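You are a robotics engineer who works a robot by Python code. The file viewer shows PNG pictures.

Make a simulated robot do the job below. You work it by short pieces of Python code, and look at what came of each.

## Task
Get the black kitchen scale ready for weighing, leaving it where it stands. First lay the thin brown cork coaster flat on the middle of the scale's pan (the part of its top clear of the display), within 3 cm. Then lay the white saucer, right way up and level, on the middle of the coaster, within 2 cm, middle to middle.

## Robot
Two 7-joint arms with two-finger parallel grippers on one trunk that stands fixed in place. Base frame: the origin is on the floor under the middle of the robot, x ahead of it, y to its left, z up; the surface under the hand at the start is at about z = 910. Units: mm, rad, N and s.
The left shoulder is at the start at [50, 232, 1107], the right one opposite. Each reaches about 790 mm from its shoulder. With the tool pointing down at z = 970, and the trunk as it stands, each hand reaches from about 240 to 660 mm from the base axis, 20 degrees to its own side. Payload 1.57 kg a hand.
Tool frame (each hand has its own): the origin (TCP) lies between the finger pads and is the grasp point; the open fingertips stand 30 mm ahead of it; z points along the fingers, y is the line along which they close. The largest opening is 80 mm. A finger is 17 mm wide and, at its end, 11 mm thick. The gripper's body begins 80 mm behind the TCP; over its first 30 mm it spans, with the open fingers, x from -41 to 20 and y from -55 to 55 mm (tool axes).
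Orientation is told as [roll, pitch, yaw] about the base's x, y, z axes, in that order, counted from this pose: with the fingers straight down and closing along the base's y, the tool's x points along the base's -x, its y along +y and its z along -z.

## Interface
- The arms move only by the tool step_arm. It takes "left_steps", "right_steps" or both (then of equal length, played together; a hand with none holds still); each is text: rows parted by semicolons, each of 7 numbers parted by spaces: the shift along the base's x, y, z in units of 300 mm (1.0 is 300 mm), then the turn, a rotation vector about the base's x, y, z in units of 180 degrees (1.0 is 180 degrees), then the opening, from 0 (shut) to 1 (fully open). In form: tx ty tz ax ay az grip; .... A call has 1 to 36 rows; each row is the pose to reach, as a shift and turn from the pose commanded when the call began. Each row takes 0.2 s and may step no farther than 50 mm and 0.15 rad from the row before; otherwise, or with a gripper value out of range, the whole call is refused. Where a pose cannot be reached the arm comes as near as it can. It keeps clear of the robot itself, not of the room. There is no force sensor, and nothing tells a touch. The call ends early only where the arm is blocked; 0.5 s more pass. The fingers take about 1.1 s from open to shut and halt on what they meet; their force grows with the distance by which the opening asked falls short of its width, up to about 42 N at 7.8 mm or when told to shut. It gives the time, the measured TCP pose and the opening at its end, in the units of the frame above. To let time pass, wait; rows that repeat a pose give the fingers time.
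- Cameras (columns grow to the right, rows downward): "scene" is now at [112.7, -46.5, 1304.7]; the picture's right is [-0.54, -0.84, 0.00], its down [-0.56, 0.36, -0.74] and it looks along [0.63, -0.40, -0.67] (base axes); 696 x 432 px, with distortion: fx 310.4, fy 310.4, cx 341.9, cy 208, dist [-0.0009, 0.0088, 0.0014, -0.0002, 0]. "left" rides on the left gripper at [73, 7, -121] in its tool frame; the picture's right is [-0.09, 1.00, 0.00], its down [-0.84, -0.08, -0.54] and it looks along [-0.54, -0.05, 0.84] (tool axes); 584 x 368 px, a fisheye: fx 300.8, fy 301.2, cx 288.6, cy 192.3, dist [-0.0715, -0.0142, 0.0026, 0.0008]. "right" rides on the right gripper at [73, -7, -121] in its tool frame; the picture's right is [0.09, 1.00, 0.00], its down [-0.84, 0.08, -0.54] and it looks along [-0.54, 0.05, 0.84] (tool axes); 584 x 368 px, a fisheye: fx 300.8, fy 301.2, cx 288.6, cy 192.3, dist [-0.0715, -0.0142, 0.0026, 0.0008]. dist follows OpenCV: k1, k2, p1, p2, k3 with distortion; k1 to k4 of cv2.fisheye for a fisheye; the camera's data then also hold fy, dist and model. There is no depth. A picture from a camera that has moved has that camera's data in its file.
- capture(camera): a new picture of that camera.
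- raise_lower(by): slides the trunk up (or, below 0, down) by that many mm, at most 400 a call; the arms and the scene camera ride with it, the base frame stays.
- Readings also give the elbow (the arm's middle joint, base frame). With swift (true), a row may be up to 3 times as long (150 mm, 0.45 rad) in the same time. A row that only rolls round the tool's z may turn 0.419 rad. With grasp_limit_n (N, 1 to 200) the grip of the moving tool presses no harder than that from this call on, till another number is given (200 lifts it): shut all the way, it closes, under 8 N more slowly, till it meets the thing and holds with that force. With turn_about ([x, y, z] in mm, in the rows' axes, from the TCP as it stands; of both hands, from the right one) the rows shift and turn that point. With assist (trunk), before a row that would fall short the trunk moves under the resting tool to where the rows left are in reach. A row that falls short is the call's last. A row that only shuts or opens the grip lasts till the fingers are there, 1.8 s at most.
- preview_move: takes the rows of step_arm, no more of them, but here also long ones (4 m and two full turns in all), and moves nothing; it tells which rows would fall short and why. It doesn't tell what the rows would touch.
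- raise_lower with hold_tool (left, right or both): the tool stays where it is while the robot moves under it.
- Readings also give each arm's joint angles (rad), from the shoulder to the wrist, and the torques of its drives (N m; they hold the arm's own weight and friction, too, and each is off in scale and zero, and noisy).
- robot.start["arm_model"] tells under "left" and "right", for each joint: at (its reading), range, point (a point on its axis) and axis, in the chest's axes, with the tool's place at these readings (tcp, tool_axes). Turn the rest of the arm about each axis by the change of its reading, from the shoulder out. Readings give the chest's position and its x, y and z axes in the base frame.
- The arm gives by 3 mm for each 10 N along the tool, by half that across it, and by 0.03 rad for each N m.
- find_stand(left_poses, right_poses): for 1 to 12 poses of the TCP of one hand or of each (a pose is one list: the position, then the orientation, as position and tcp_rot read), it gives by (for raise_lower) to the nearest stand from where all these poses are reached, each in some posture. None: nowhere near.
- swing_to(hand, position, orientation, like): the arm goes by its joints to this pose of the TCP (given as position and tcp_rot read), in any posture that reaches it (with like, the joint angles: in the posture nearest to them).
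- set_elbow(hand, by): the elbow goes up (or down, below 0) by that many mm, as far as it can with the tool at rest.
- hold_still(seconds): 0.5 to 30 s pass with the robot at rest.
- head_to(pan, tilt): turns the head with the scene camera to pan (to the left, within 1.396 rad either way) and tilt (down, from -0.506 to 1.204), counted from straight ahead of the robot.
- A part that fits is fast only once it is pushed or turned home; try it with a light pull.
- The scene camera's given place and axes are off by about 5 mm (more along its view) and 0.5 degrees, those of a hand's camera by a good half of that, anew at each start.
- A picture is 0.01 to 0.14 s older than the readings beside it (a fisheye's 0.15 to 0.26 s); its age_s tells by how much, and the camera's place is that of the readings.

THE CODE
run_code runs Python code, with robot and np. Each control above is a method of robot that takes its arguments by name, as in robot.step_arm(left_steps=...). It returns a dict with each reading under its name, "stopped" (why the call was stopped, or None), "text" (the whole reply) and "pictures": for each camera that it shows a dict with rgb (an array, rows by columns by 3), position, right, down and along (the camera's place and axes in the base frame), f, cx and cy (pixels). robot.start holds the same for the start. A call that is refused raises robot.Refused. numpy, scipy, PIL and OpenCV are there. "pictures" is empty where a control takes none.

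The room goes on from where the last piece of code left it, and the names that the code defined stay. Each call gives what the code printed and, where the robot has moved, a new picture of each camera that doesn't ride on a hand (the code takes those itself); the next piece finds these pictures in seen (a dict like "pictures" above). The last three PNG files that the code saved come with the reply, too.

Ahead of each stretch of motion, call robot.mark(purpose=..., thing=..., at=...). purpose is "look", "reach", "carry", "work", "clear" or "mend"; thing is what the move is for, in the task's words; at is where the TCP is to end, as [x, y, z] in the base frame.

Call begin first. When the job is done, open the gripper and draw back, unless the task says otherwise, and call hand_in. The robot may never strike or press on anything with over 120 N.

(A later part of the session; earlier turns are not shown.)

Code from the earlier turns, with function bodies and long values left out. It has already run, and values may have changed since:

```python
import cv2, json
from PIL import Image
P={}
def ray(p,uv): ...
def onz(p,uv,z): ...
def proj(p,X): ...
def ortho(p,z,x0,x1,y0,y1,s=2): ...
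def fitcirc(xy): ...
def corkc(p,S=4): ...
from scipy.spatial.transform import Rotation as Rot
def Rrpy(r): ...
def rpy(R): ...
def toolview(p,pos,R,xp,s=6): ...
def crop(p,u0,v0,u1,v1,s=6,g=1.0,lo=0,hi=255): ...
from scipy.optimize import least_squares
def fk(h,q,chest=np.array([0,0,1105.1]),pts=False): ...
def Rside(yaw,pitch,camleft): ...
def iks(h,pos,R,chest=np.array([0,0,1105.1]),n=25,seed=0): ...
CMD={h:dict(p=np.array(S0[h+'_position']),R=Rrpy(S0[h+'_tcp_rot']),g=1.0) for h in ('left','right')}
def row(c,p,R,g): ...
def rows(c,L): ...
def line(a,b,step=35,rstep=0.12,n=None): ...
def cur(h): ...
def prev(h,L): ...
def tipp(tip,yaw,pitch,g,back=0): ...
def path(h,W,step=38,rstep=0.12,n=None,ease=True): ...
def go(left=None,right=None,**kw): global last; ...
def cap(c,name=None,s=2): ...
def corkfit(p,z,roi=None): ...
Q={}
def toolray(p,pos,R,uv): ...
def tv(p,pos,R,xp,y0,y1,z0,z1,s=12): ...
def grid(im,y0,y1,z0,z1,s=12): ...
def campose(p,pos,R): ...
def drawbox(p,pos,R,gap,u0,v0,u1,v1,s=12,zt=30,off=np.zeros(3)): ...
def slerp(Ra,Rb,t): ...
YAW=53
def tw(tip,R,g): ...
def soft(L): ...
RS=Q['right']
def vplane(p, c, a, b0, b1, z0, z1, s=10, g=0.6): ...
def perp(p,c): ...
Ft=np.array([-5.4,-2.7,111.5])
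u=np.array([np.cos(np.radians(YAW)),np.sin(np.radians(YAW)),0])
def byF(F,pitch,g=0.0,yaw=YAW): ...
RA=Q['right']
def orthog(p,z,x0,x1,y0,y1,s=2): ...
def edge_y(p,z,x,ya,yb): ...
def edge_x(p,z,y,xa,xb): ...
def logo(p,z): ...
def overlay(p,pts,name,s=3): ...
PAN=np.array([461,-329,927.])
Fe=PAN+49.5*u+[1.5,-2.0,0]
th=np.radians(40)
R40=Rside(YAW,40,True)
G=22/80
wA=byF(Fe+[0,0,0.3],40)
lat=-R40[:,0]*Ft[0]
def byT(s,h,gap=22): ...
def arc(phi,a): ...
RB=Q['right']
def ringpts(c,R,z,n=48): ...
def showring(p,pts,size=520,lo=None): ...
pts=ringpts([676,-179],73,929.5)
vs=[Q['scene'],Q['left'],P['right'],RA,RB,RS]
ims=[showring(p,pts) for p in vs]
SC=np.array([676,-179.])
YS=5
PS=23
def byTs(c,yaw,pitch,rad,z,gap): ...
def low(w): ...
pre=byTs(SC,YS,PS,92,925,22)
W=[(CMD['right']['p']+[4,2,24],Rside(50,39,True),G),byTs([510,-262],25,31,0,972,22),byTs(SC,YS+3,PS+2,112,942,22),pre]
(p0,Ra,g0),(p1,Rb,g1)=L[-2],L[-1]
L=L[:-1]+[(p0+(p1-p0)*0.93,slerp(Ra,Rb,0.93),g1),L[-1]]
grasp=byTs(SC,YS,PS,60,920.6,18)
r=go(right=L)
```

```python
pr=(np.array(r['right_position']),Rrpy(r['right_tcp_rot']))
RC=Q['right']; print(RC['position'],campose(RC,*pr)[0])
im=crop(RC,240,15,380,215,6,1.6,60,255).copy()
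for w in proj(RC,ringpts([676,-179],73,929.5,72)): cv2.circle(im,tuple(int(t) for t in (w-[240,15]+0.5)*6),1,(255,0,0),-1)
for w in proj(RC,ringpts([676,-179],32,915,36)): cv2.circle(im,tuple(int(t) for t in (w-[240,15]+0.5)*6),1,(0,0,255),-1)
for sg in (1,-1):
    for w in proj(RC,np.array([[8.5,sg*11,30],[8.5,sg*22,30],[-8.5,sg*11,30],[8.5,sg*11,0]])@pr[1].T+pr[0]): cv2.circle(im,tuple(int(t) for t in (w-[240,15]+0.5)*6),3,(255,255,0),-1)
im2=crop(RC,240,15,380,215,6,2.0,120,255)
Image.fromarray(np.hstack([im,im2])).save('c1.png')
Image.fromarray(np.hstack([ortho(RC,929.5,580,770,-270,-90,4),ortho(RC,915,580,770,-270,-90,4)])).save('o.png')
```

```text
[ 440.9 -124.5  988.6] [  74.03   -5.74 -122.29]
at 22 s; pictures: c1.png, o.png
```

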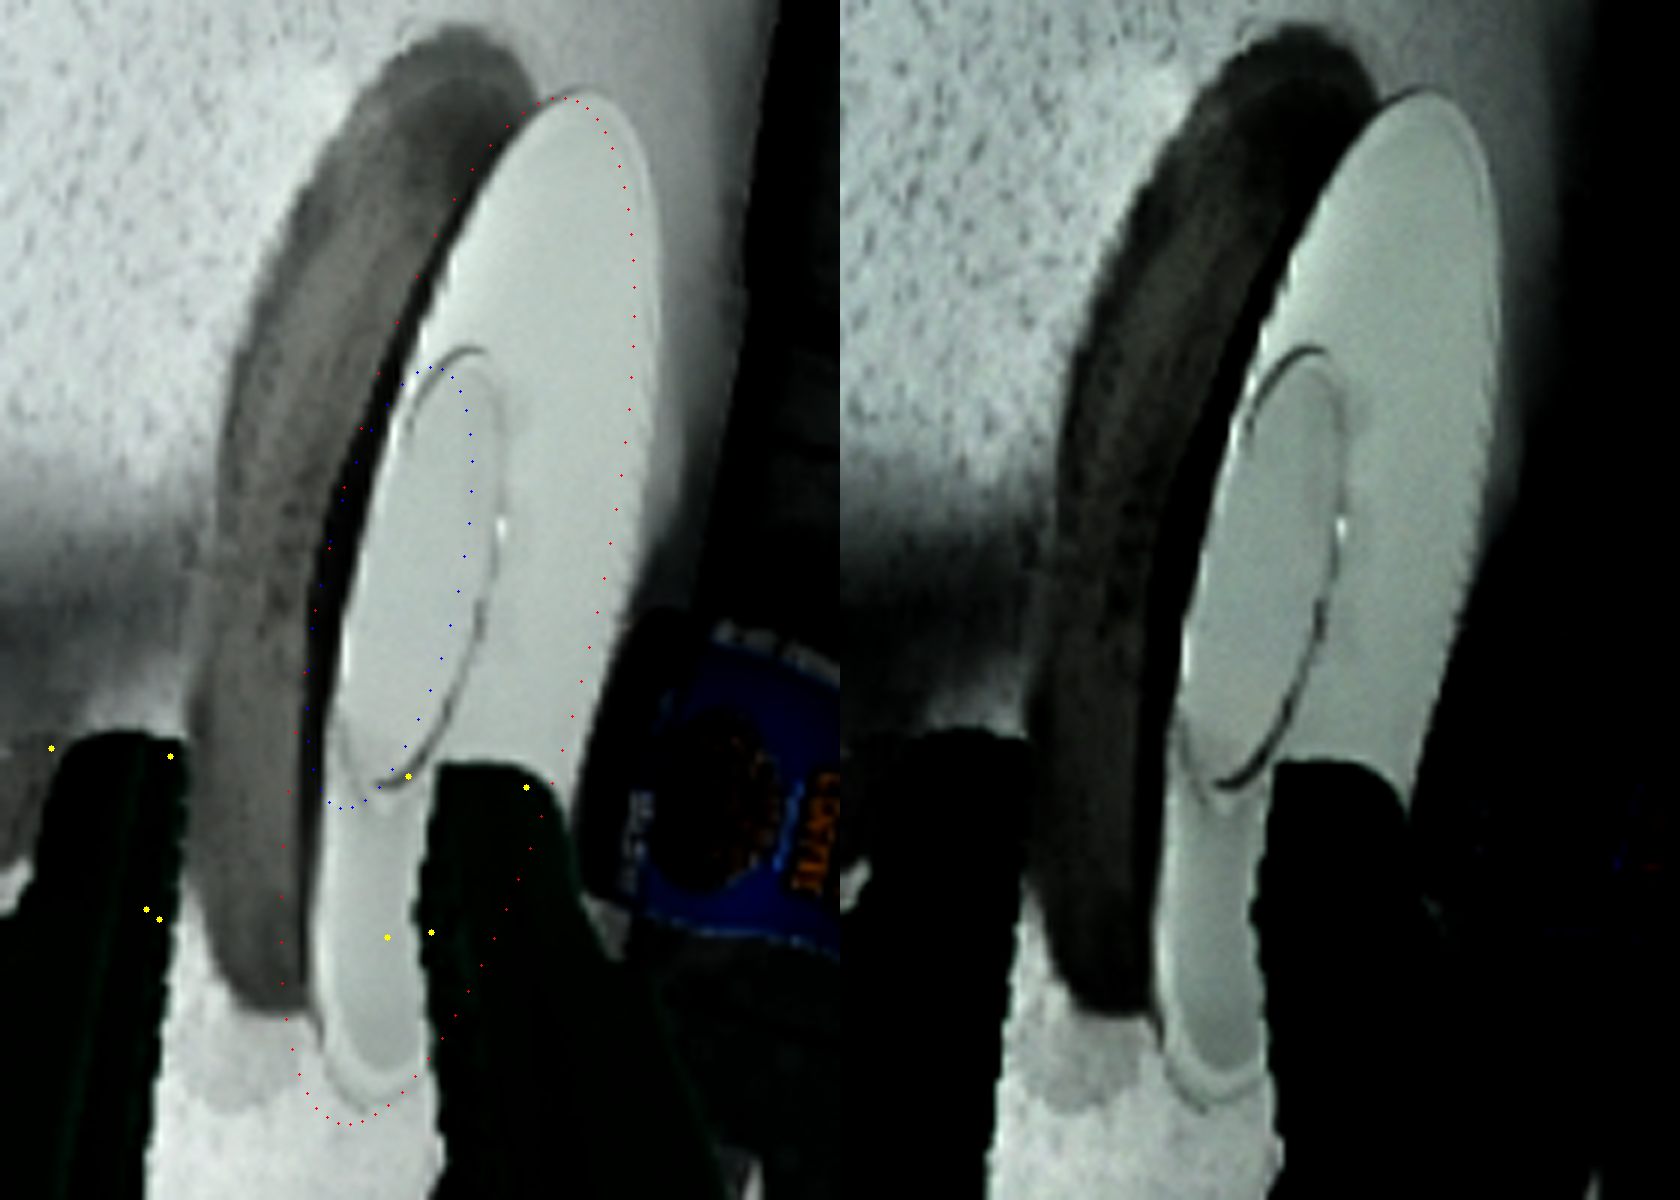

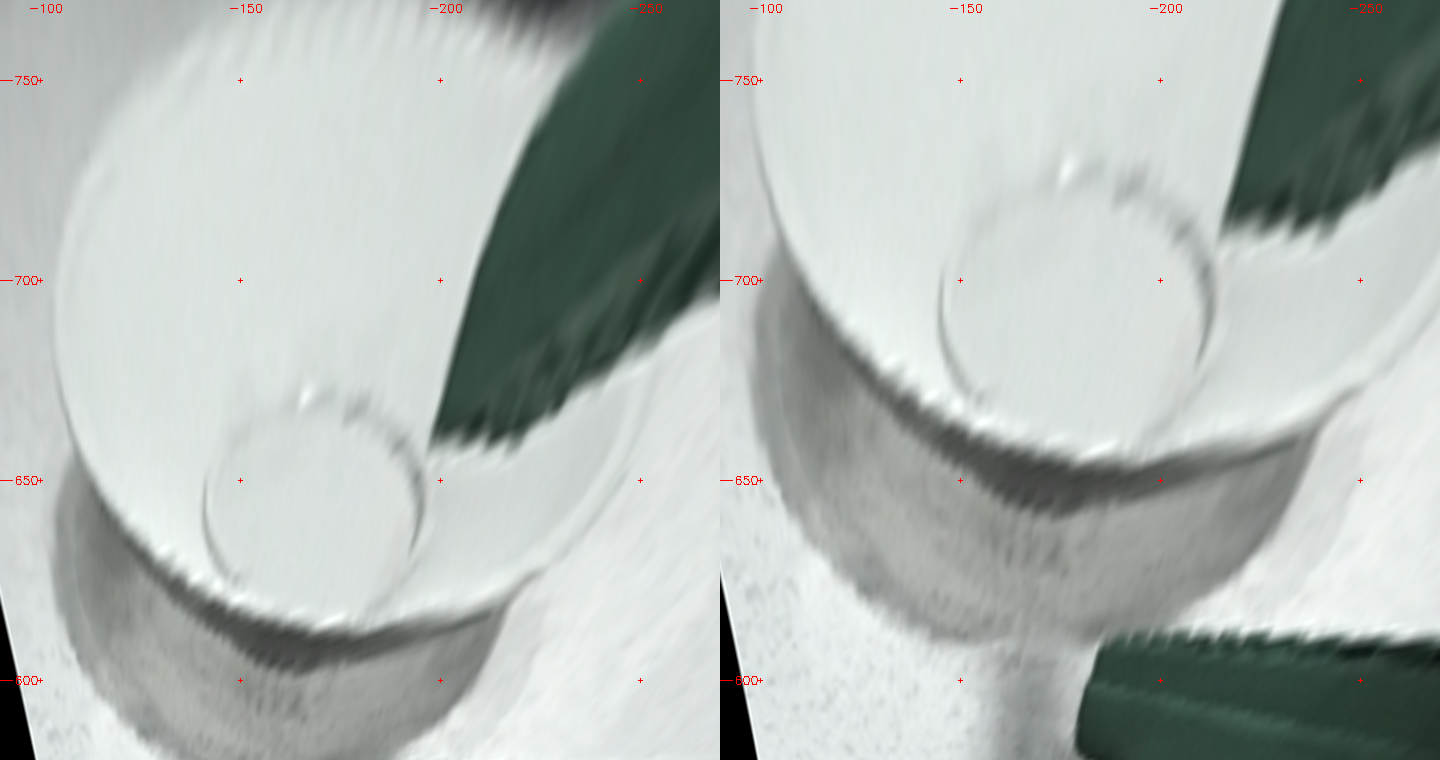

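```python
def corr(p,pos,R,off=np.array([72.3,-7.85,-122.3])):
    q=dict(p); q['position']=pos+R@off; return q
RCc=corr(RC,*pr)
print(proj(RCc,np.array([[8.5,11,30],[8.5,-11,30]])@pr[1].T+pr[0]), (np.array([[437,763],[187,738]])/6+[240,15]-0.5))
px=np.array([[580,92],[610,105],[640,150],[658,230],[662,330],[650,480],[628,600],[600,690],[575,790],[385,1110],[345,1090],[318,1000],[318,900],[326,780],[342,640],[372,500],[418,335],[470,215],[520,130]])/6+[240,15]-0.5
def res(v,R=None):
    X=onz(RCc,px,v[2]); Rr=v[3] if R is None else R
    uv=proj(RCc,ringpts(v[:2],Rr,v[2],1500))
    return np.min(np.linalg.norm(px[:,None]-uv[None],axis=2),axis=1)
for R_ in (72,73,74,75):
    s=least_squares(lambda v:res(v,R_),[677,-179,931],diff_step=1e-4); print(R_,s.x,np.sqrt(2*s.cost/len(px)))
pw=np.array([[470,350],[497,385],[502,525],[482,620],[440,735],[385,788],[345,735],[412,420],[435,375]])/6+[240,15]-0.5
for z in (914,916,918,920): print(z,fitcirc(onz(RCc,pw,z)[:,:2]))
print(onz(RCc,np.array([[410,350]])/2,909.5))
```

```text
[[311.79 141.43]
 [271.9  138.06]] [[312.33 141.67]
 [270.67 137.5 ]]
72 [ 672.94 -177.82  931.7 ] 0.7619177836088897
73 [ 676.29 -178.56  930.9 ] 0.7611844598210954
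74 [ 679.59 -179.31  930.12] 0.7610445401716929
75 [ 682.83 -180.02  929.35] 0.7610465638641104
914 (array([ 688.98, -180.67]), np.float64(33.845767722137474), np.float64(0.7343820976392438))
916 (array([ 682.14, -179.17]), np.float64(32.91428295480175), np.float64(0.71417083391575))
918 (array([ 675.29, -177.67]), np.float64(31.982798187448793), np.float64(0.6939595701921919))
920 (array([ 668.44, -176.18]), np.float64(31.051313420110986), np.float64(0.6737483064687015))
[[ 543.87 -188.99  909.5 ]]
at 22 s; pictures: none, as the robot has not moved
```

```python
SC=np.array([676.3-0.7,-178.6-0.6])
L=[byTs(SC,YS,PS,87,925.5,15),byTs(SC,YS,PS,79,923.2,15),byTs(SC,YS,PS,69,921.3,15),byTs(SC,YS,PS,61.5,921,15),byTs(SC,YS,PS,59.5,921,15)]
L.append((L[-1][0],L[-1][1],0.0))
print(prev('right',L))
r=go(right=L,grasp_limit_n=35)
for c in ('scene','left','right'):
    p=cap(c,c+'3.png'); Q[c]=p
```

```text
every row is in reach
right cmd [ 591.74 -186.54  939.63] meas [592.5, -185.2, 940.6] roterr [-1. -1.  1.] gap 1.2
  q [0.539, 0.475, -0.506, 1.941, 0.112, -1.126, 2.171] tq [13.01, 1.73, 3.36, 4.05, -0.66, 0.5, -0.11] elbow [200.0, -356.6, 886.0]
rows 6 stopped None clock 24.1 chest [-0.1, -0.6, 1106.9]
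at 24 s; pictures: scene, scene3.png, left3.png, right3.png
```

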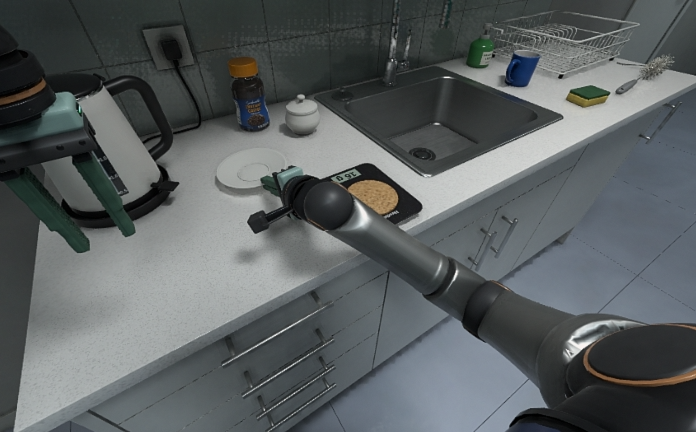

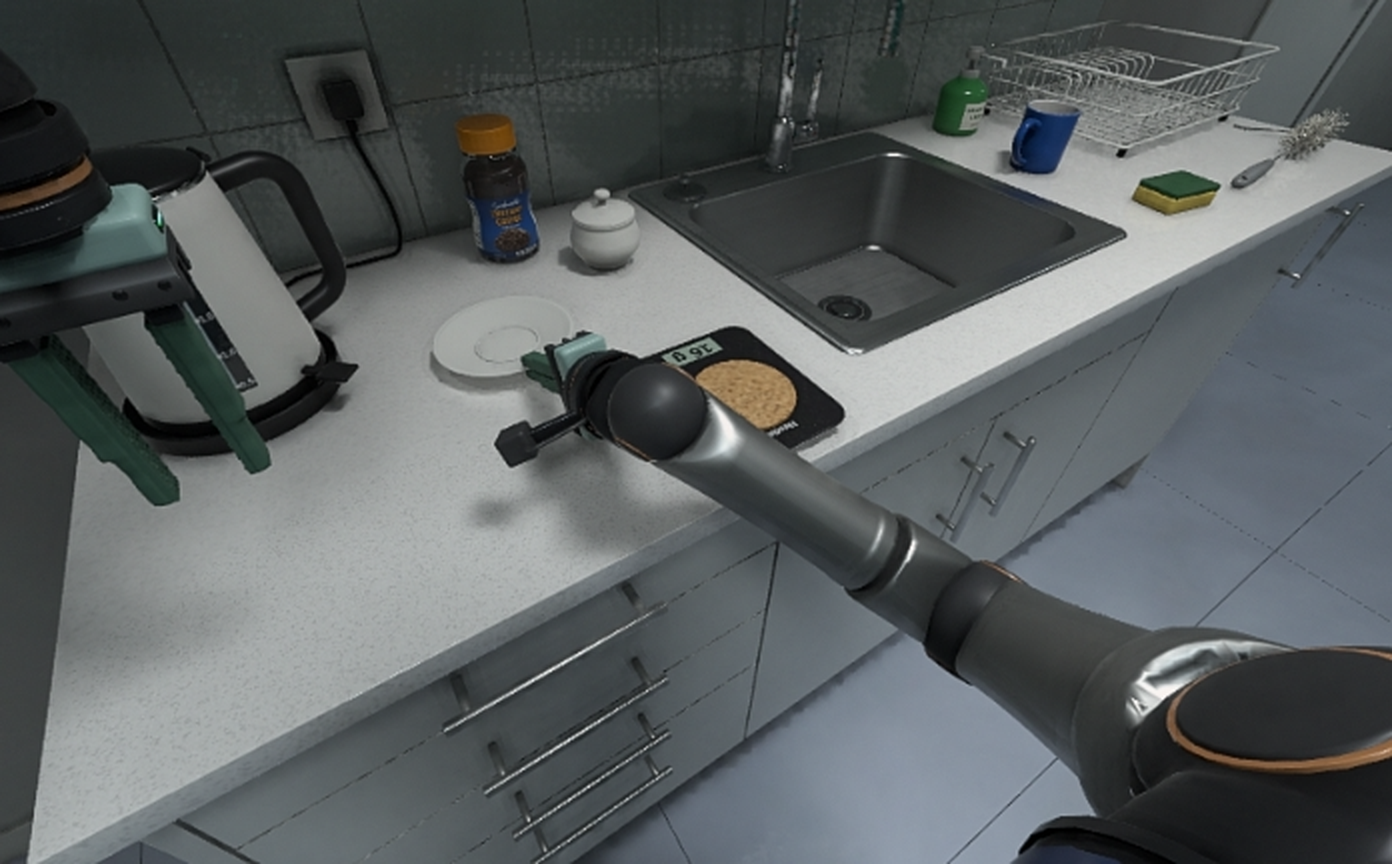

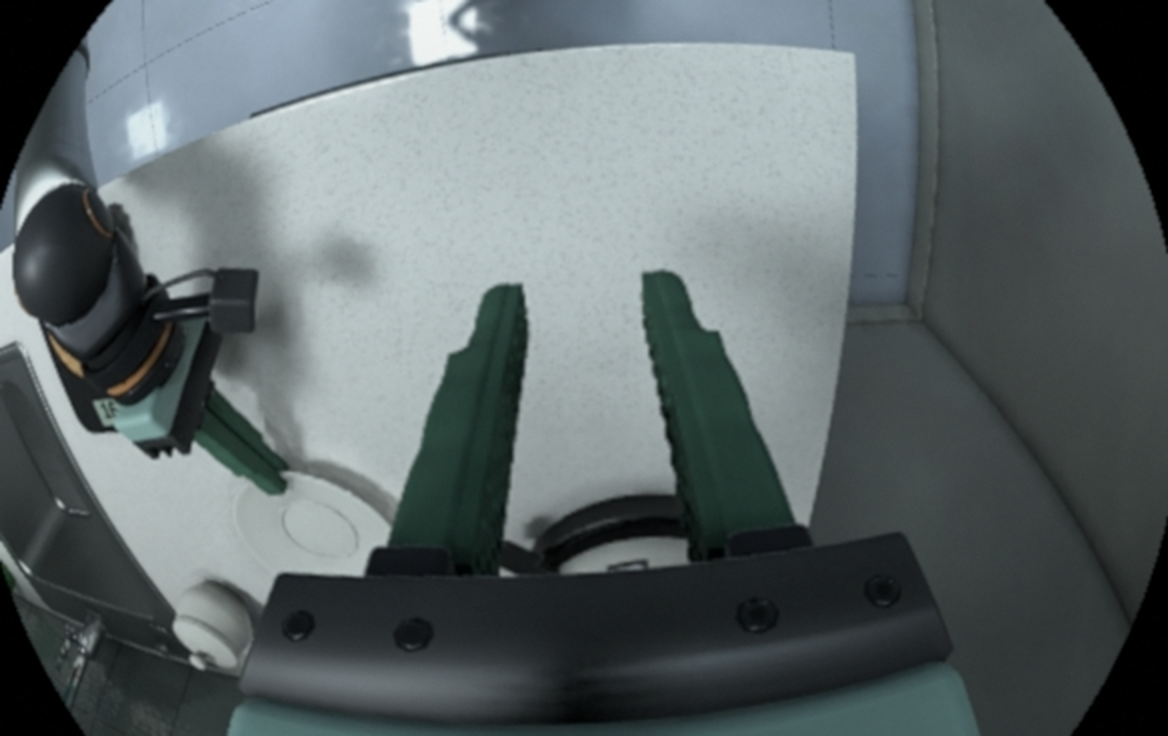

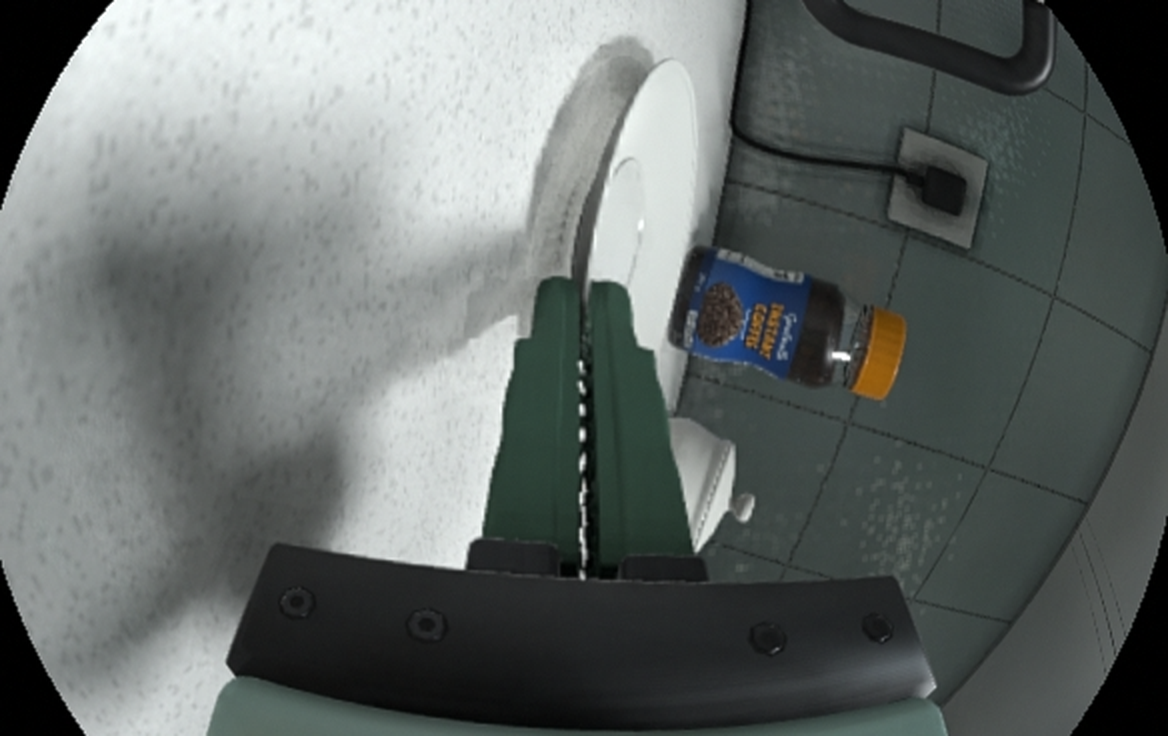

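```python
pr=(np.array(r['right_position']),Rrpy(r['right_tcp_rot']))
RD=corr(Q['right'],*pr); print(campose(Q['right'],*pr)[0])
def ring3(v,R=73,n=72):
    Rm=Rot.from_rotvec([v[3],v[4],0]).as_matrix()
    return ringpts([0,0],R,0,n)@Rm.T+np.array(v[:3])
v0=[676.3,-178.6,931,0,0]
SCN=dict(Q['scene']); 
ims=[showring(p,ring3(v0,n=48),size=560) for p in (Q['scene'],Q['left'],RD)]
Image.fromarray(np.hstack(ims)).save('c1.png')
Image.fromarray(np.hstack([crop(RD,250,15,380,215,6,1.6,60,255),crop(RD,270,125,320,185,20,0.5)])).save('c2.png')
Image.fromarray(np.hstack([crop(Q['left'],105,220,205,295,8,1.5,40,220),crop(Q['scene'],205,135,305,210,8,1.5,40,220)])).save('c3.png')
```

```text
[  72.8    -6.86 -121.72]
at 24 s; pictures: c1.png, c2.png, c3.png
```

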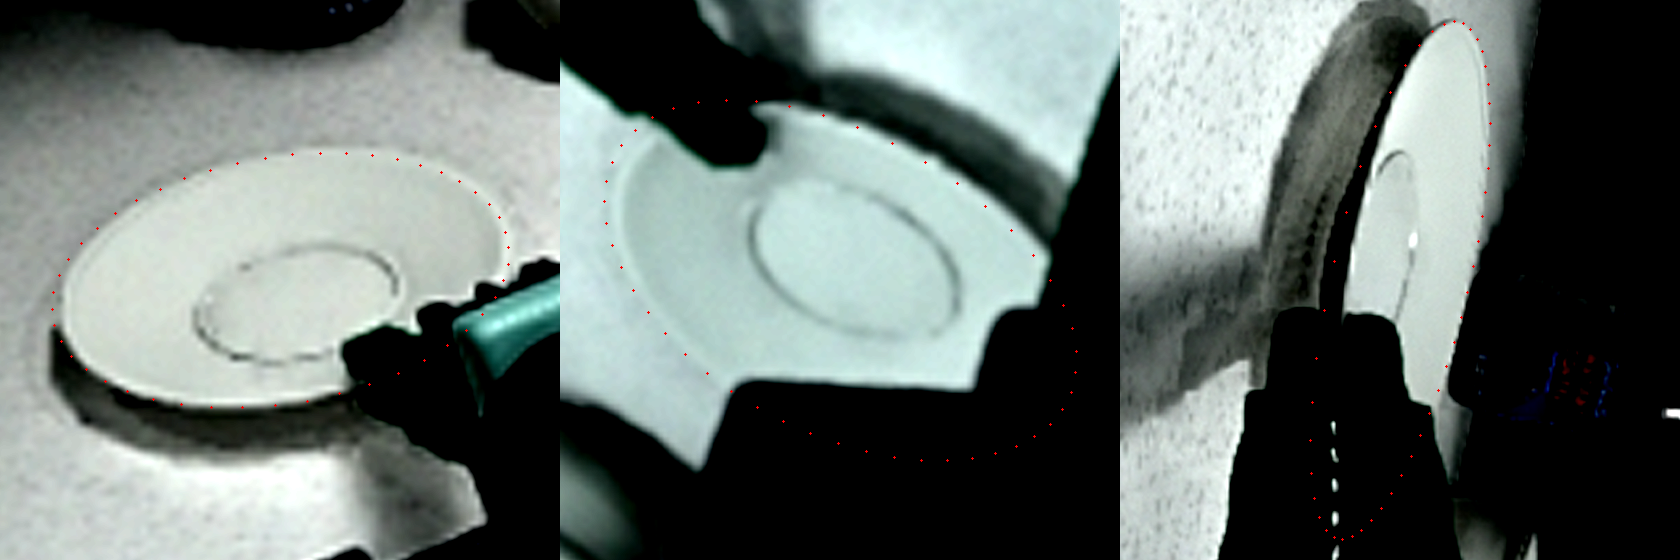

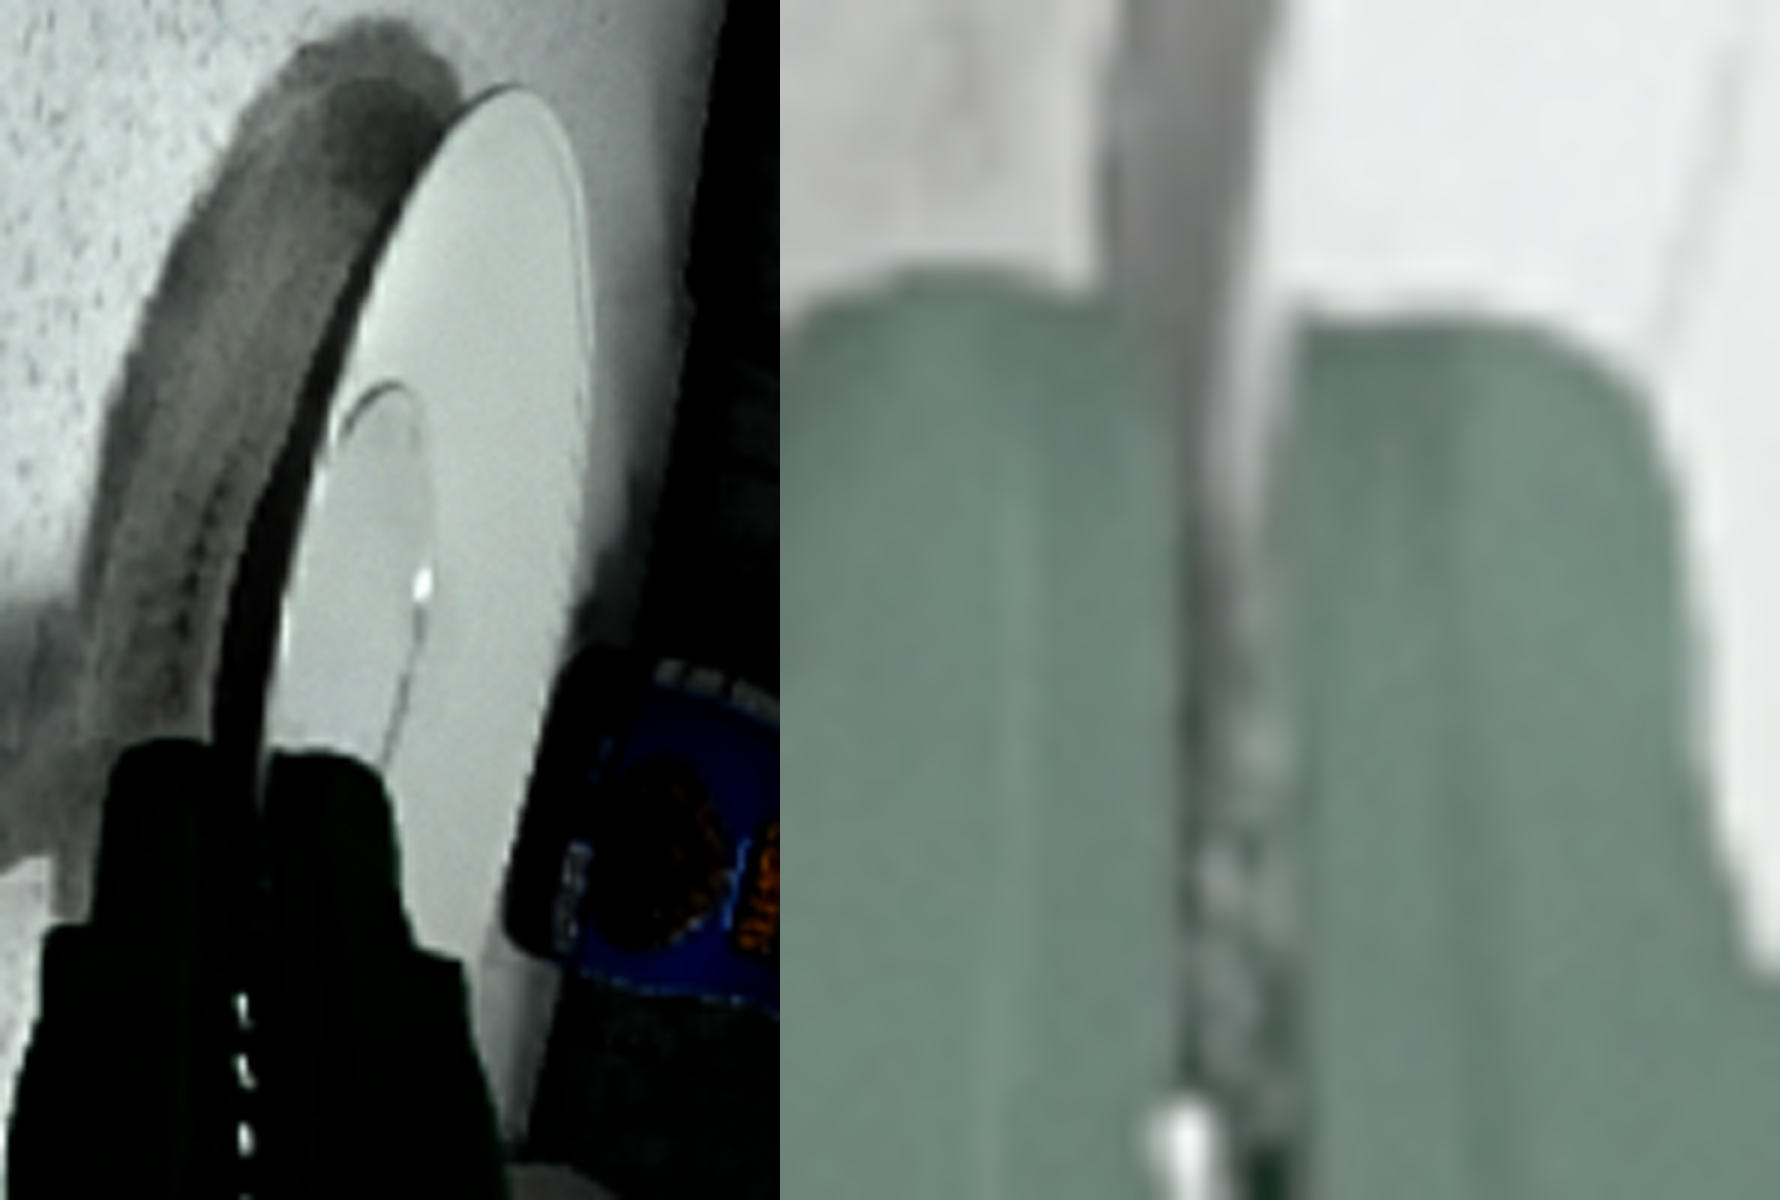

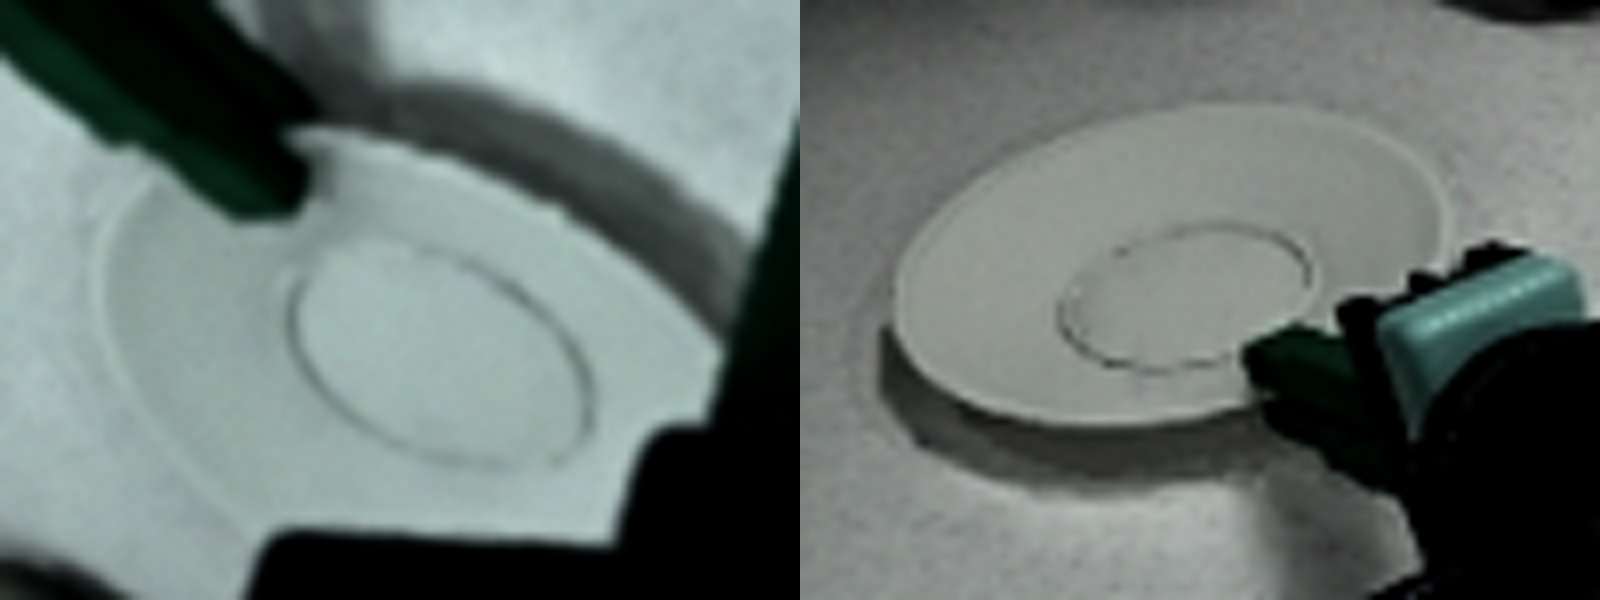

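```python
p0=CMD['right']['p']; Rs=CMD['right']['R']
L=[(p0+np.array(d),Rs,0.0) for d in ([0,0,4],[-1,-0.5,13],[-4,-2,24],[-7,-4,32],[-8,-4.5,34])]
robot.mark(purpose='carry',thing='white saucer',at=list(byTs([463,-332],35,PS,59.5,944,15)[0]))
r=go(right=L)
for c in ('scene','left','right'):
    p=cap(c,c+'3.png'); Q[c]=p
pr=(np.array(r['right_position']),Rrpy(r['right_tcp_rot']))
RE=corr(Q['right'],*pr)
Image.fromarray(np.hstack([crop(RD,250,15,380,215,6,1.6,60,255),crop(RE,250,15,380,215,6,1.6,60,255)])).save('c2.png')
```

```text
right cmd [ 583.74 -191.04  973.63] meas [584.2, -190.4, 973.0] roterr [ 1. -1.  1.] gap 1.2
  q [0.585, 0.489, -0.469, 2.005, 0.176, -1.223, 2.142] tq [14.36, 2.67, 3.9, 4.59, -1.07, 0.79, -0.02] elbow [211.9, -364.3, 895.3]
rows 5 stopped None clock 25.5 chest [0.1, -0.7, 1106.9]
at 26 s; pictures: scene, left3.png, right3.png, c2.png
```

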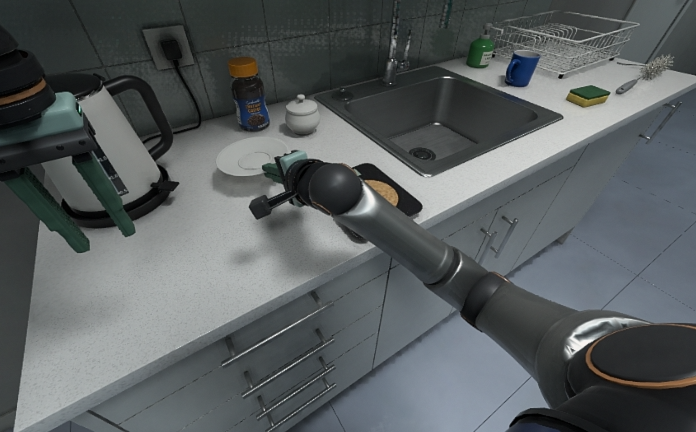

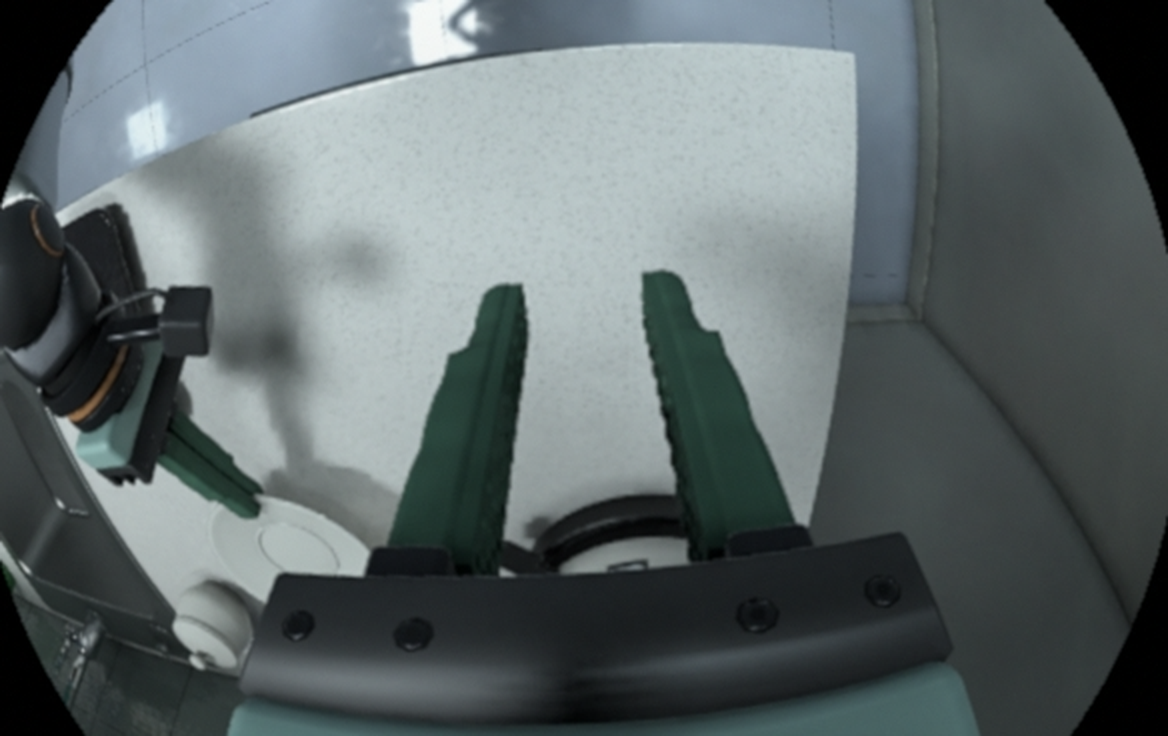

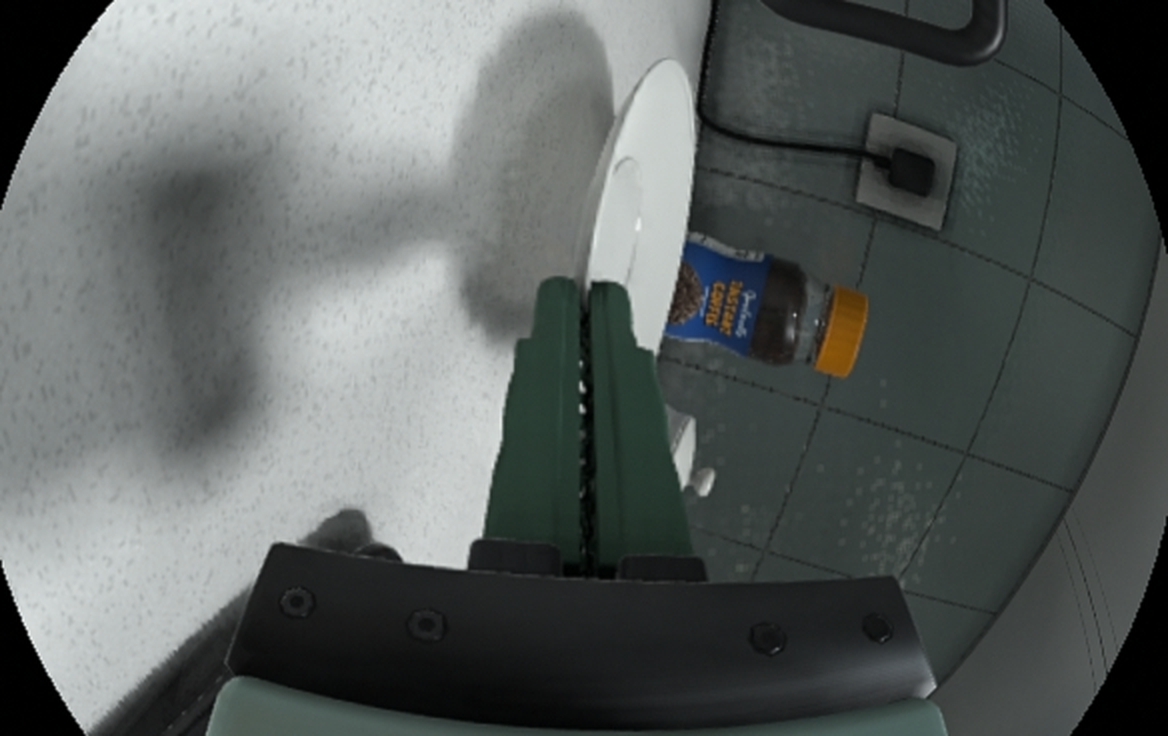

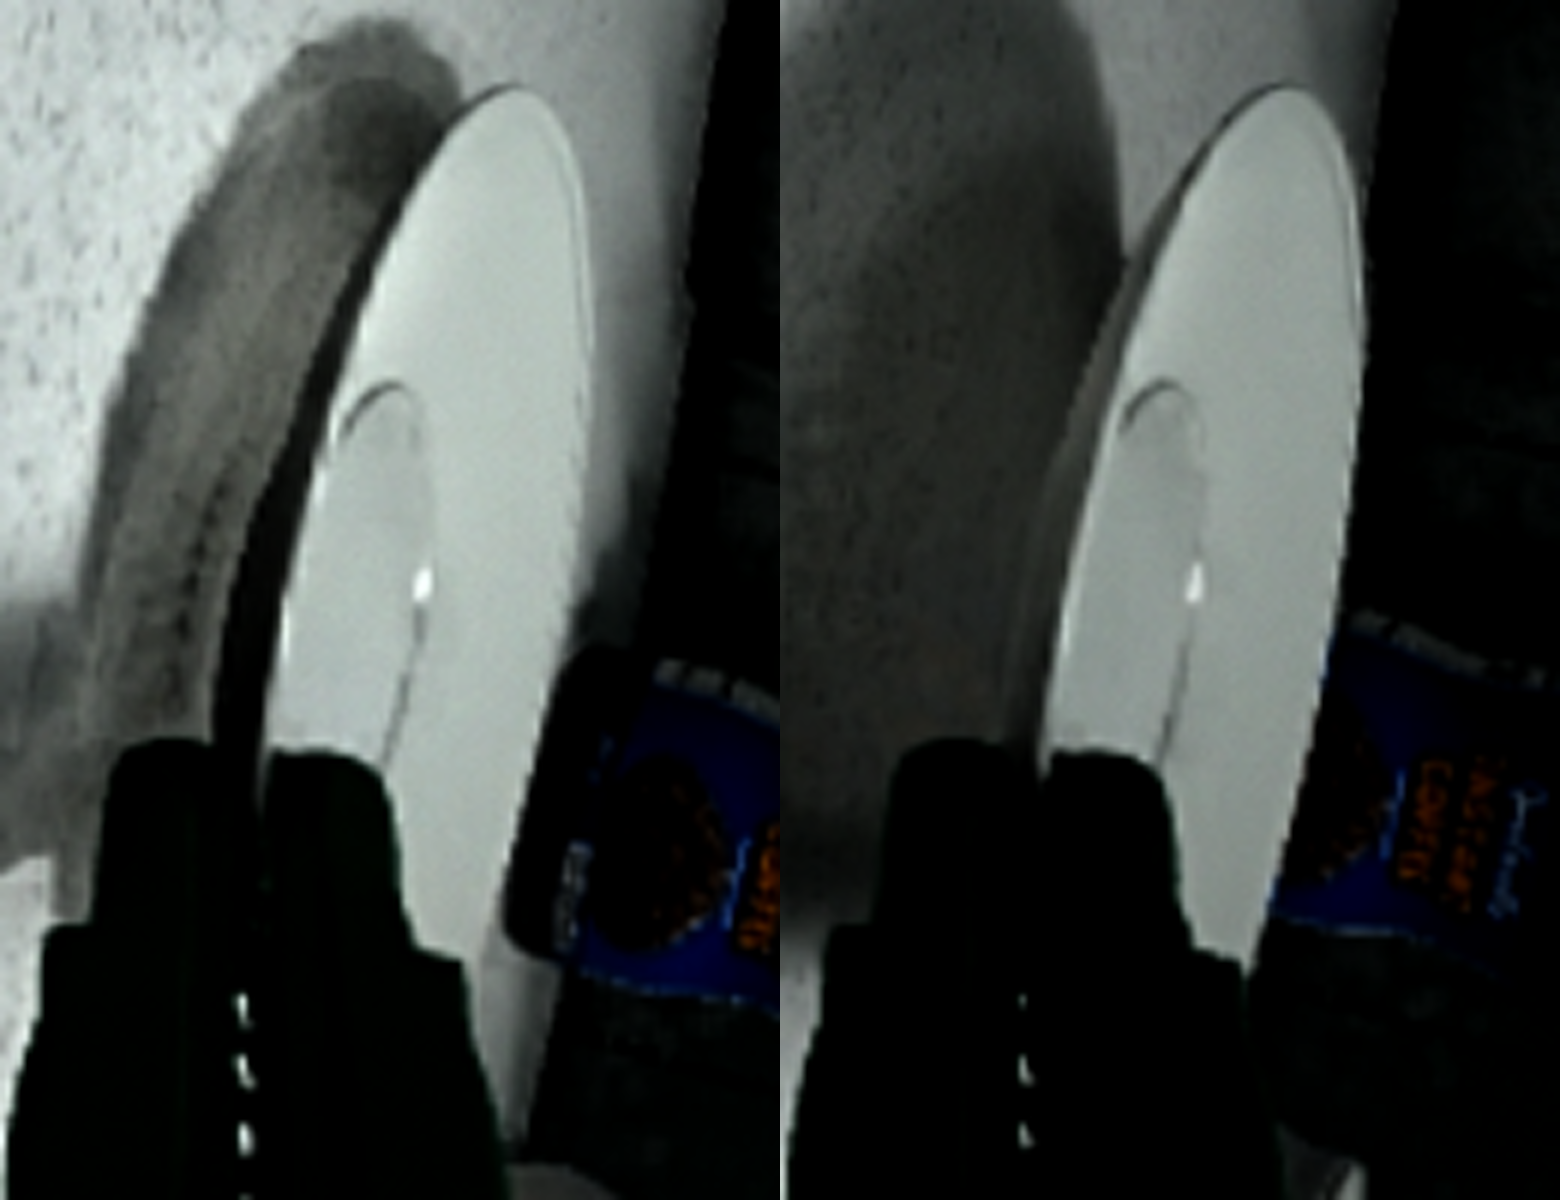

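```python
pxE=(np.array([[1290,88],[1325,108],[1352,170],[1364,280],[1364,360],[1352,500],[1332,640],[1305,780],[1272,920],[1042,750],[1055,640],[1082,510],[1125,350],[1175,215],[1225,130]])-[780,0])/6+[250,15]-0.5
def fitrim(p,px,v0,R=73):
    def res(v):
        uv=proj(p,ring3(v,R,1500)); d=px[:,None]-uv[None]; i=np.argmin((d**2).sum(2),1)
        t=uv[(i+1)%1500]-uv[i-1]; t/=np.linalg.norm(t,axis=1,keepdims=True); e=px-uv[i]
        return e[:,0]*t[:,1]-e[:,1]*t[:,0]
    s=least_squares(res,v0,x_scale=[1,1,1,.01,.01]); return s.x,np.sqrt(2*s.cost/len(px))
vE,e=fitrim(RE,pxE,[668,-183,964,0.001,0.03]); print(vE[:3],np.degrees(vE[3:]),e)
vC,e=fitrim(RCc,px,[676,-179,931,0.001,0.001]); print('before',vC[:3],np.degrees(vC[3:]),e)
Ct=(vE[:3]-pr[0])@pr[1]; Nt=Rot.from_rotvec([vE[3],vE[4],0]).as_matrix()[:,2]@pr[1]; print(Ct,Nt,np.degrees(np.arctan2(-Nt[2],Nt[1])))
ims=[showring(p,ring3(vE,n=48),size=560) for p in (Q['scene'],Q['left'],RE)]
Image.fromarray(np.hstack(ims)).save('c1.png')
```

```text
[ 674.66 -182.46  963.06] [-1.99  1.42] 0.3344371285828123
before [ 678.34 -179.1   930.72] [-0.45 -0.64] 0.38922176264983166
[-0.03 26.28 87.49] [ 0.03  0.93 -0.36] 21.37116526774335
at 26 s; pictures: c1.png
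```

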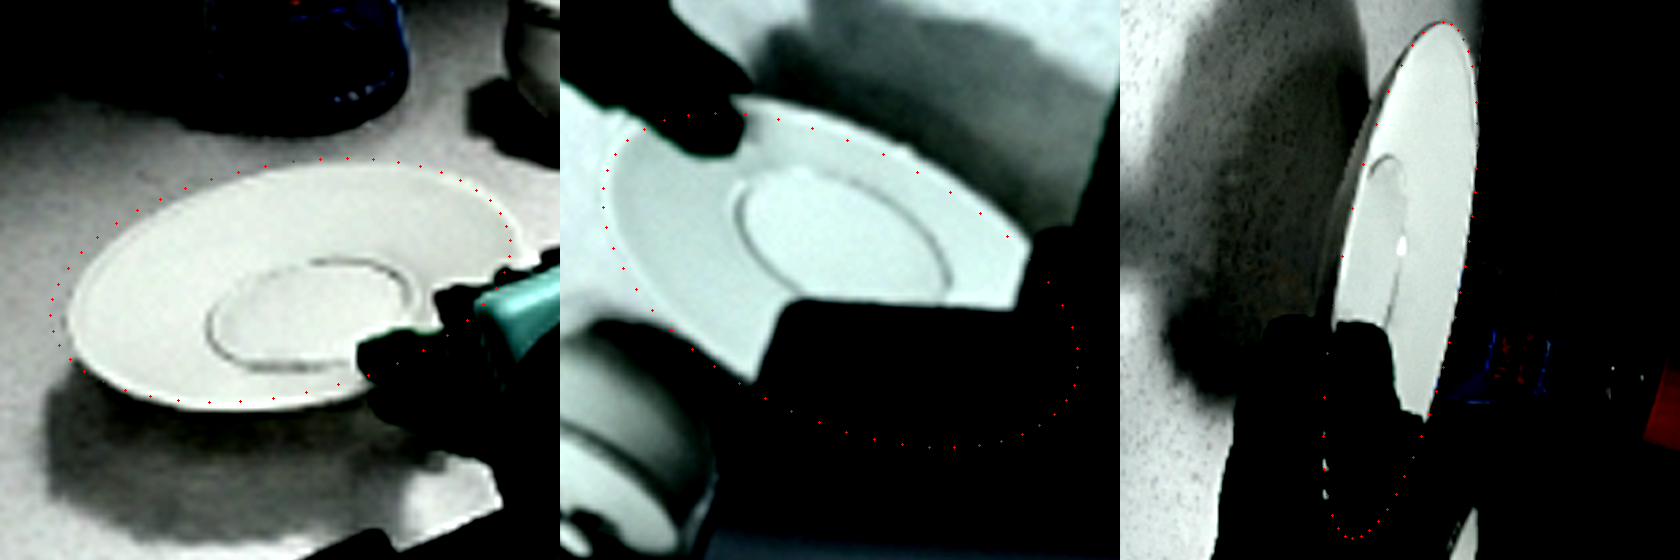

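```python
def fitrim_fixed(p,px,x,R=73):
    def res(w):
        v=np.r_[x,w]; uv=proj(p,ring3(v,R,1500)); d=px[:,None]-uv[None]; i=np.argmin((d**2).sum(2),1)
        t=uv[(i+1)%1500]-uv[i-1]; t/=np.linalg.norm(t,axis=1,keepdims=True); e=px-uv[i]
        return e[:,0]*t[:,1]-e[:,1]*t[:,0]
    s=least_squares(res,[-183,964,0.001,0.03],x_scale=[1,1,.01,.01]); return np.r_[x,s.x],np.sqrt(2*s.cost/len(px))
vE,e=fitrim_fixed(RE,pxE,670.0); print(vE[:3],np.degrees(vE[3:]),e)
Ct=(vE[:3]-pr[0])@pr[1]; print(Ct)
def byC(c,yaw,pitch,g=0.0):
    R=Rside(yaw,pitch,True); return (np.array(c,float)-R@Ct,R,g)
CO=np.array([463,-332.]); YP=35; PP=21
L=path('right',[byC([610,-228,984],14,22.3),byC([510,-305,986],29,21.2),byC(np.r_[CO,963],YP,PP)],step=27,rstep=0.08)
(p0,Ra,g0),(p1,Rb,g1)=L[-2],L[-1]
L=L[:-1]+[(p0+(p1-p0)*0.9,slerp(Ra,Rb,0.9),g1),L[-1]]
txt=prev('right',L+[byC(np.r_[CO,954],YP,PP)]); print(len(L),txt)
for p,R,g in L: print(p+R@Ct)
if 'every row' in txt:
    robot.mark(purpose='carry',thing='white saucer',at=list(byC(np.r_[CO,954],YP,PP)[0]))
    r=go(right=L)
    for c in ('scene','left','right'):
        p=cap(c,c+'3.png'); Q[c]=p
```

```text
[ 670.   -182.8   964.24] [-1.96  1.7 ] 0.3529396422119834
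[ 0.04 25.54 82.73]
13 every row is in reach
[ 658.25 -191.86  969.89]
[ 644.15 -202.35  975.9 ]
[ 627.73 -214.63  981.36]
[ 609.5  -228.38  984.01]
[ 590.01 -243.68  984.5 ]
[ 569.79 -260.1   984.99]
[ 549.3  -276.53  985.43]
[ 529.05 -291.9   985.78]
[ 509.62 -305.24  986.  ]
[ 491.64 -316.26  980.99]
[ 475.85 -325.16  971.51]
[ 464.29 -331.31  963.85]
[ 463. -332.  963.]
right cmd [ 392.26 -381.58  968.81] meas [392.2, -381.5, 969.7] roterr [-5. -2.  3.] gap 1.1
  q [-0.531, 0.845, 0.824, 2.094, 1.826, -1.011, 0.836] tq [2.9, 8.32, 4.6, 2.81, 0.82, 0.67, 0.0] elbow [-33.7, -462.5, 940.7]
rows 13 stopped None clock 28.4 chest [0.5, 1.1, 1106.2]
at 28 s; pictures: scene, scene3.png, left3.png, right3.png
```

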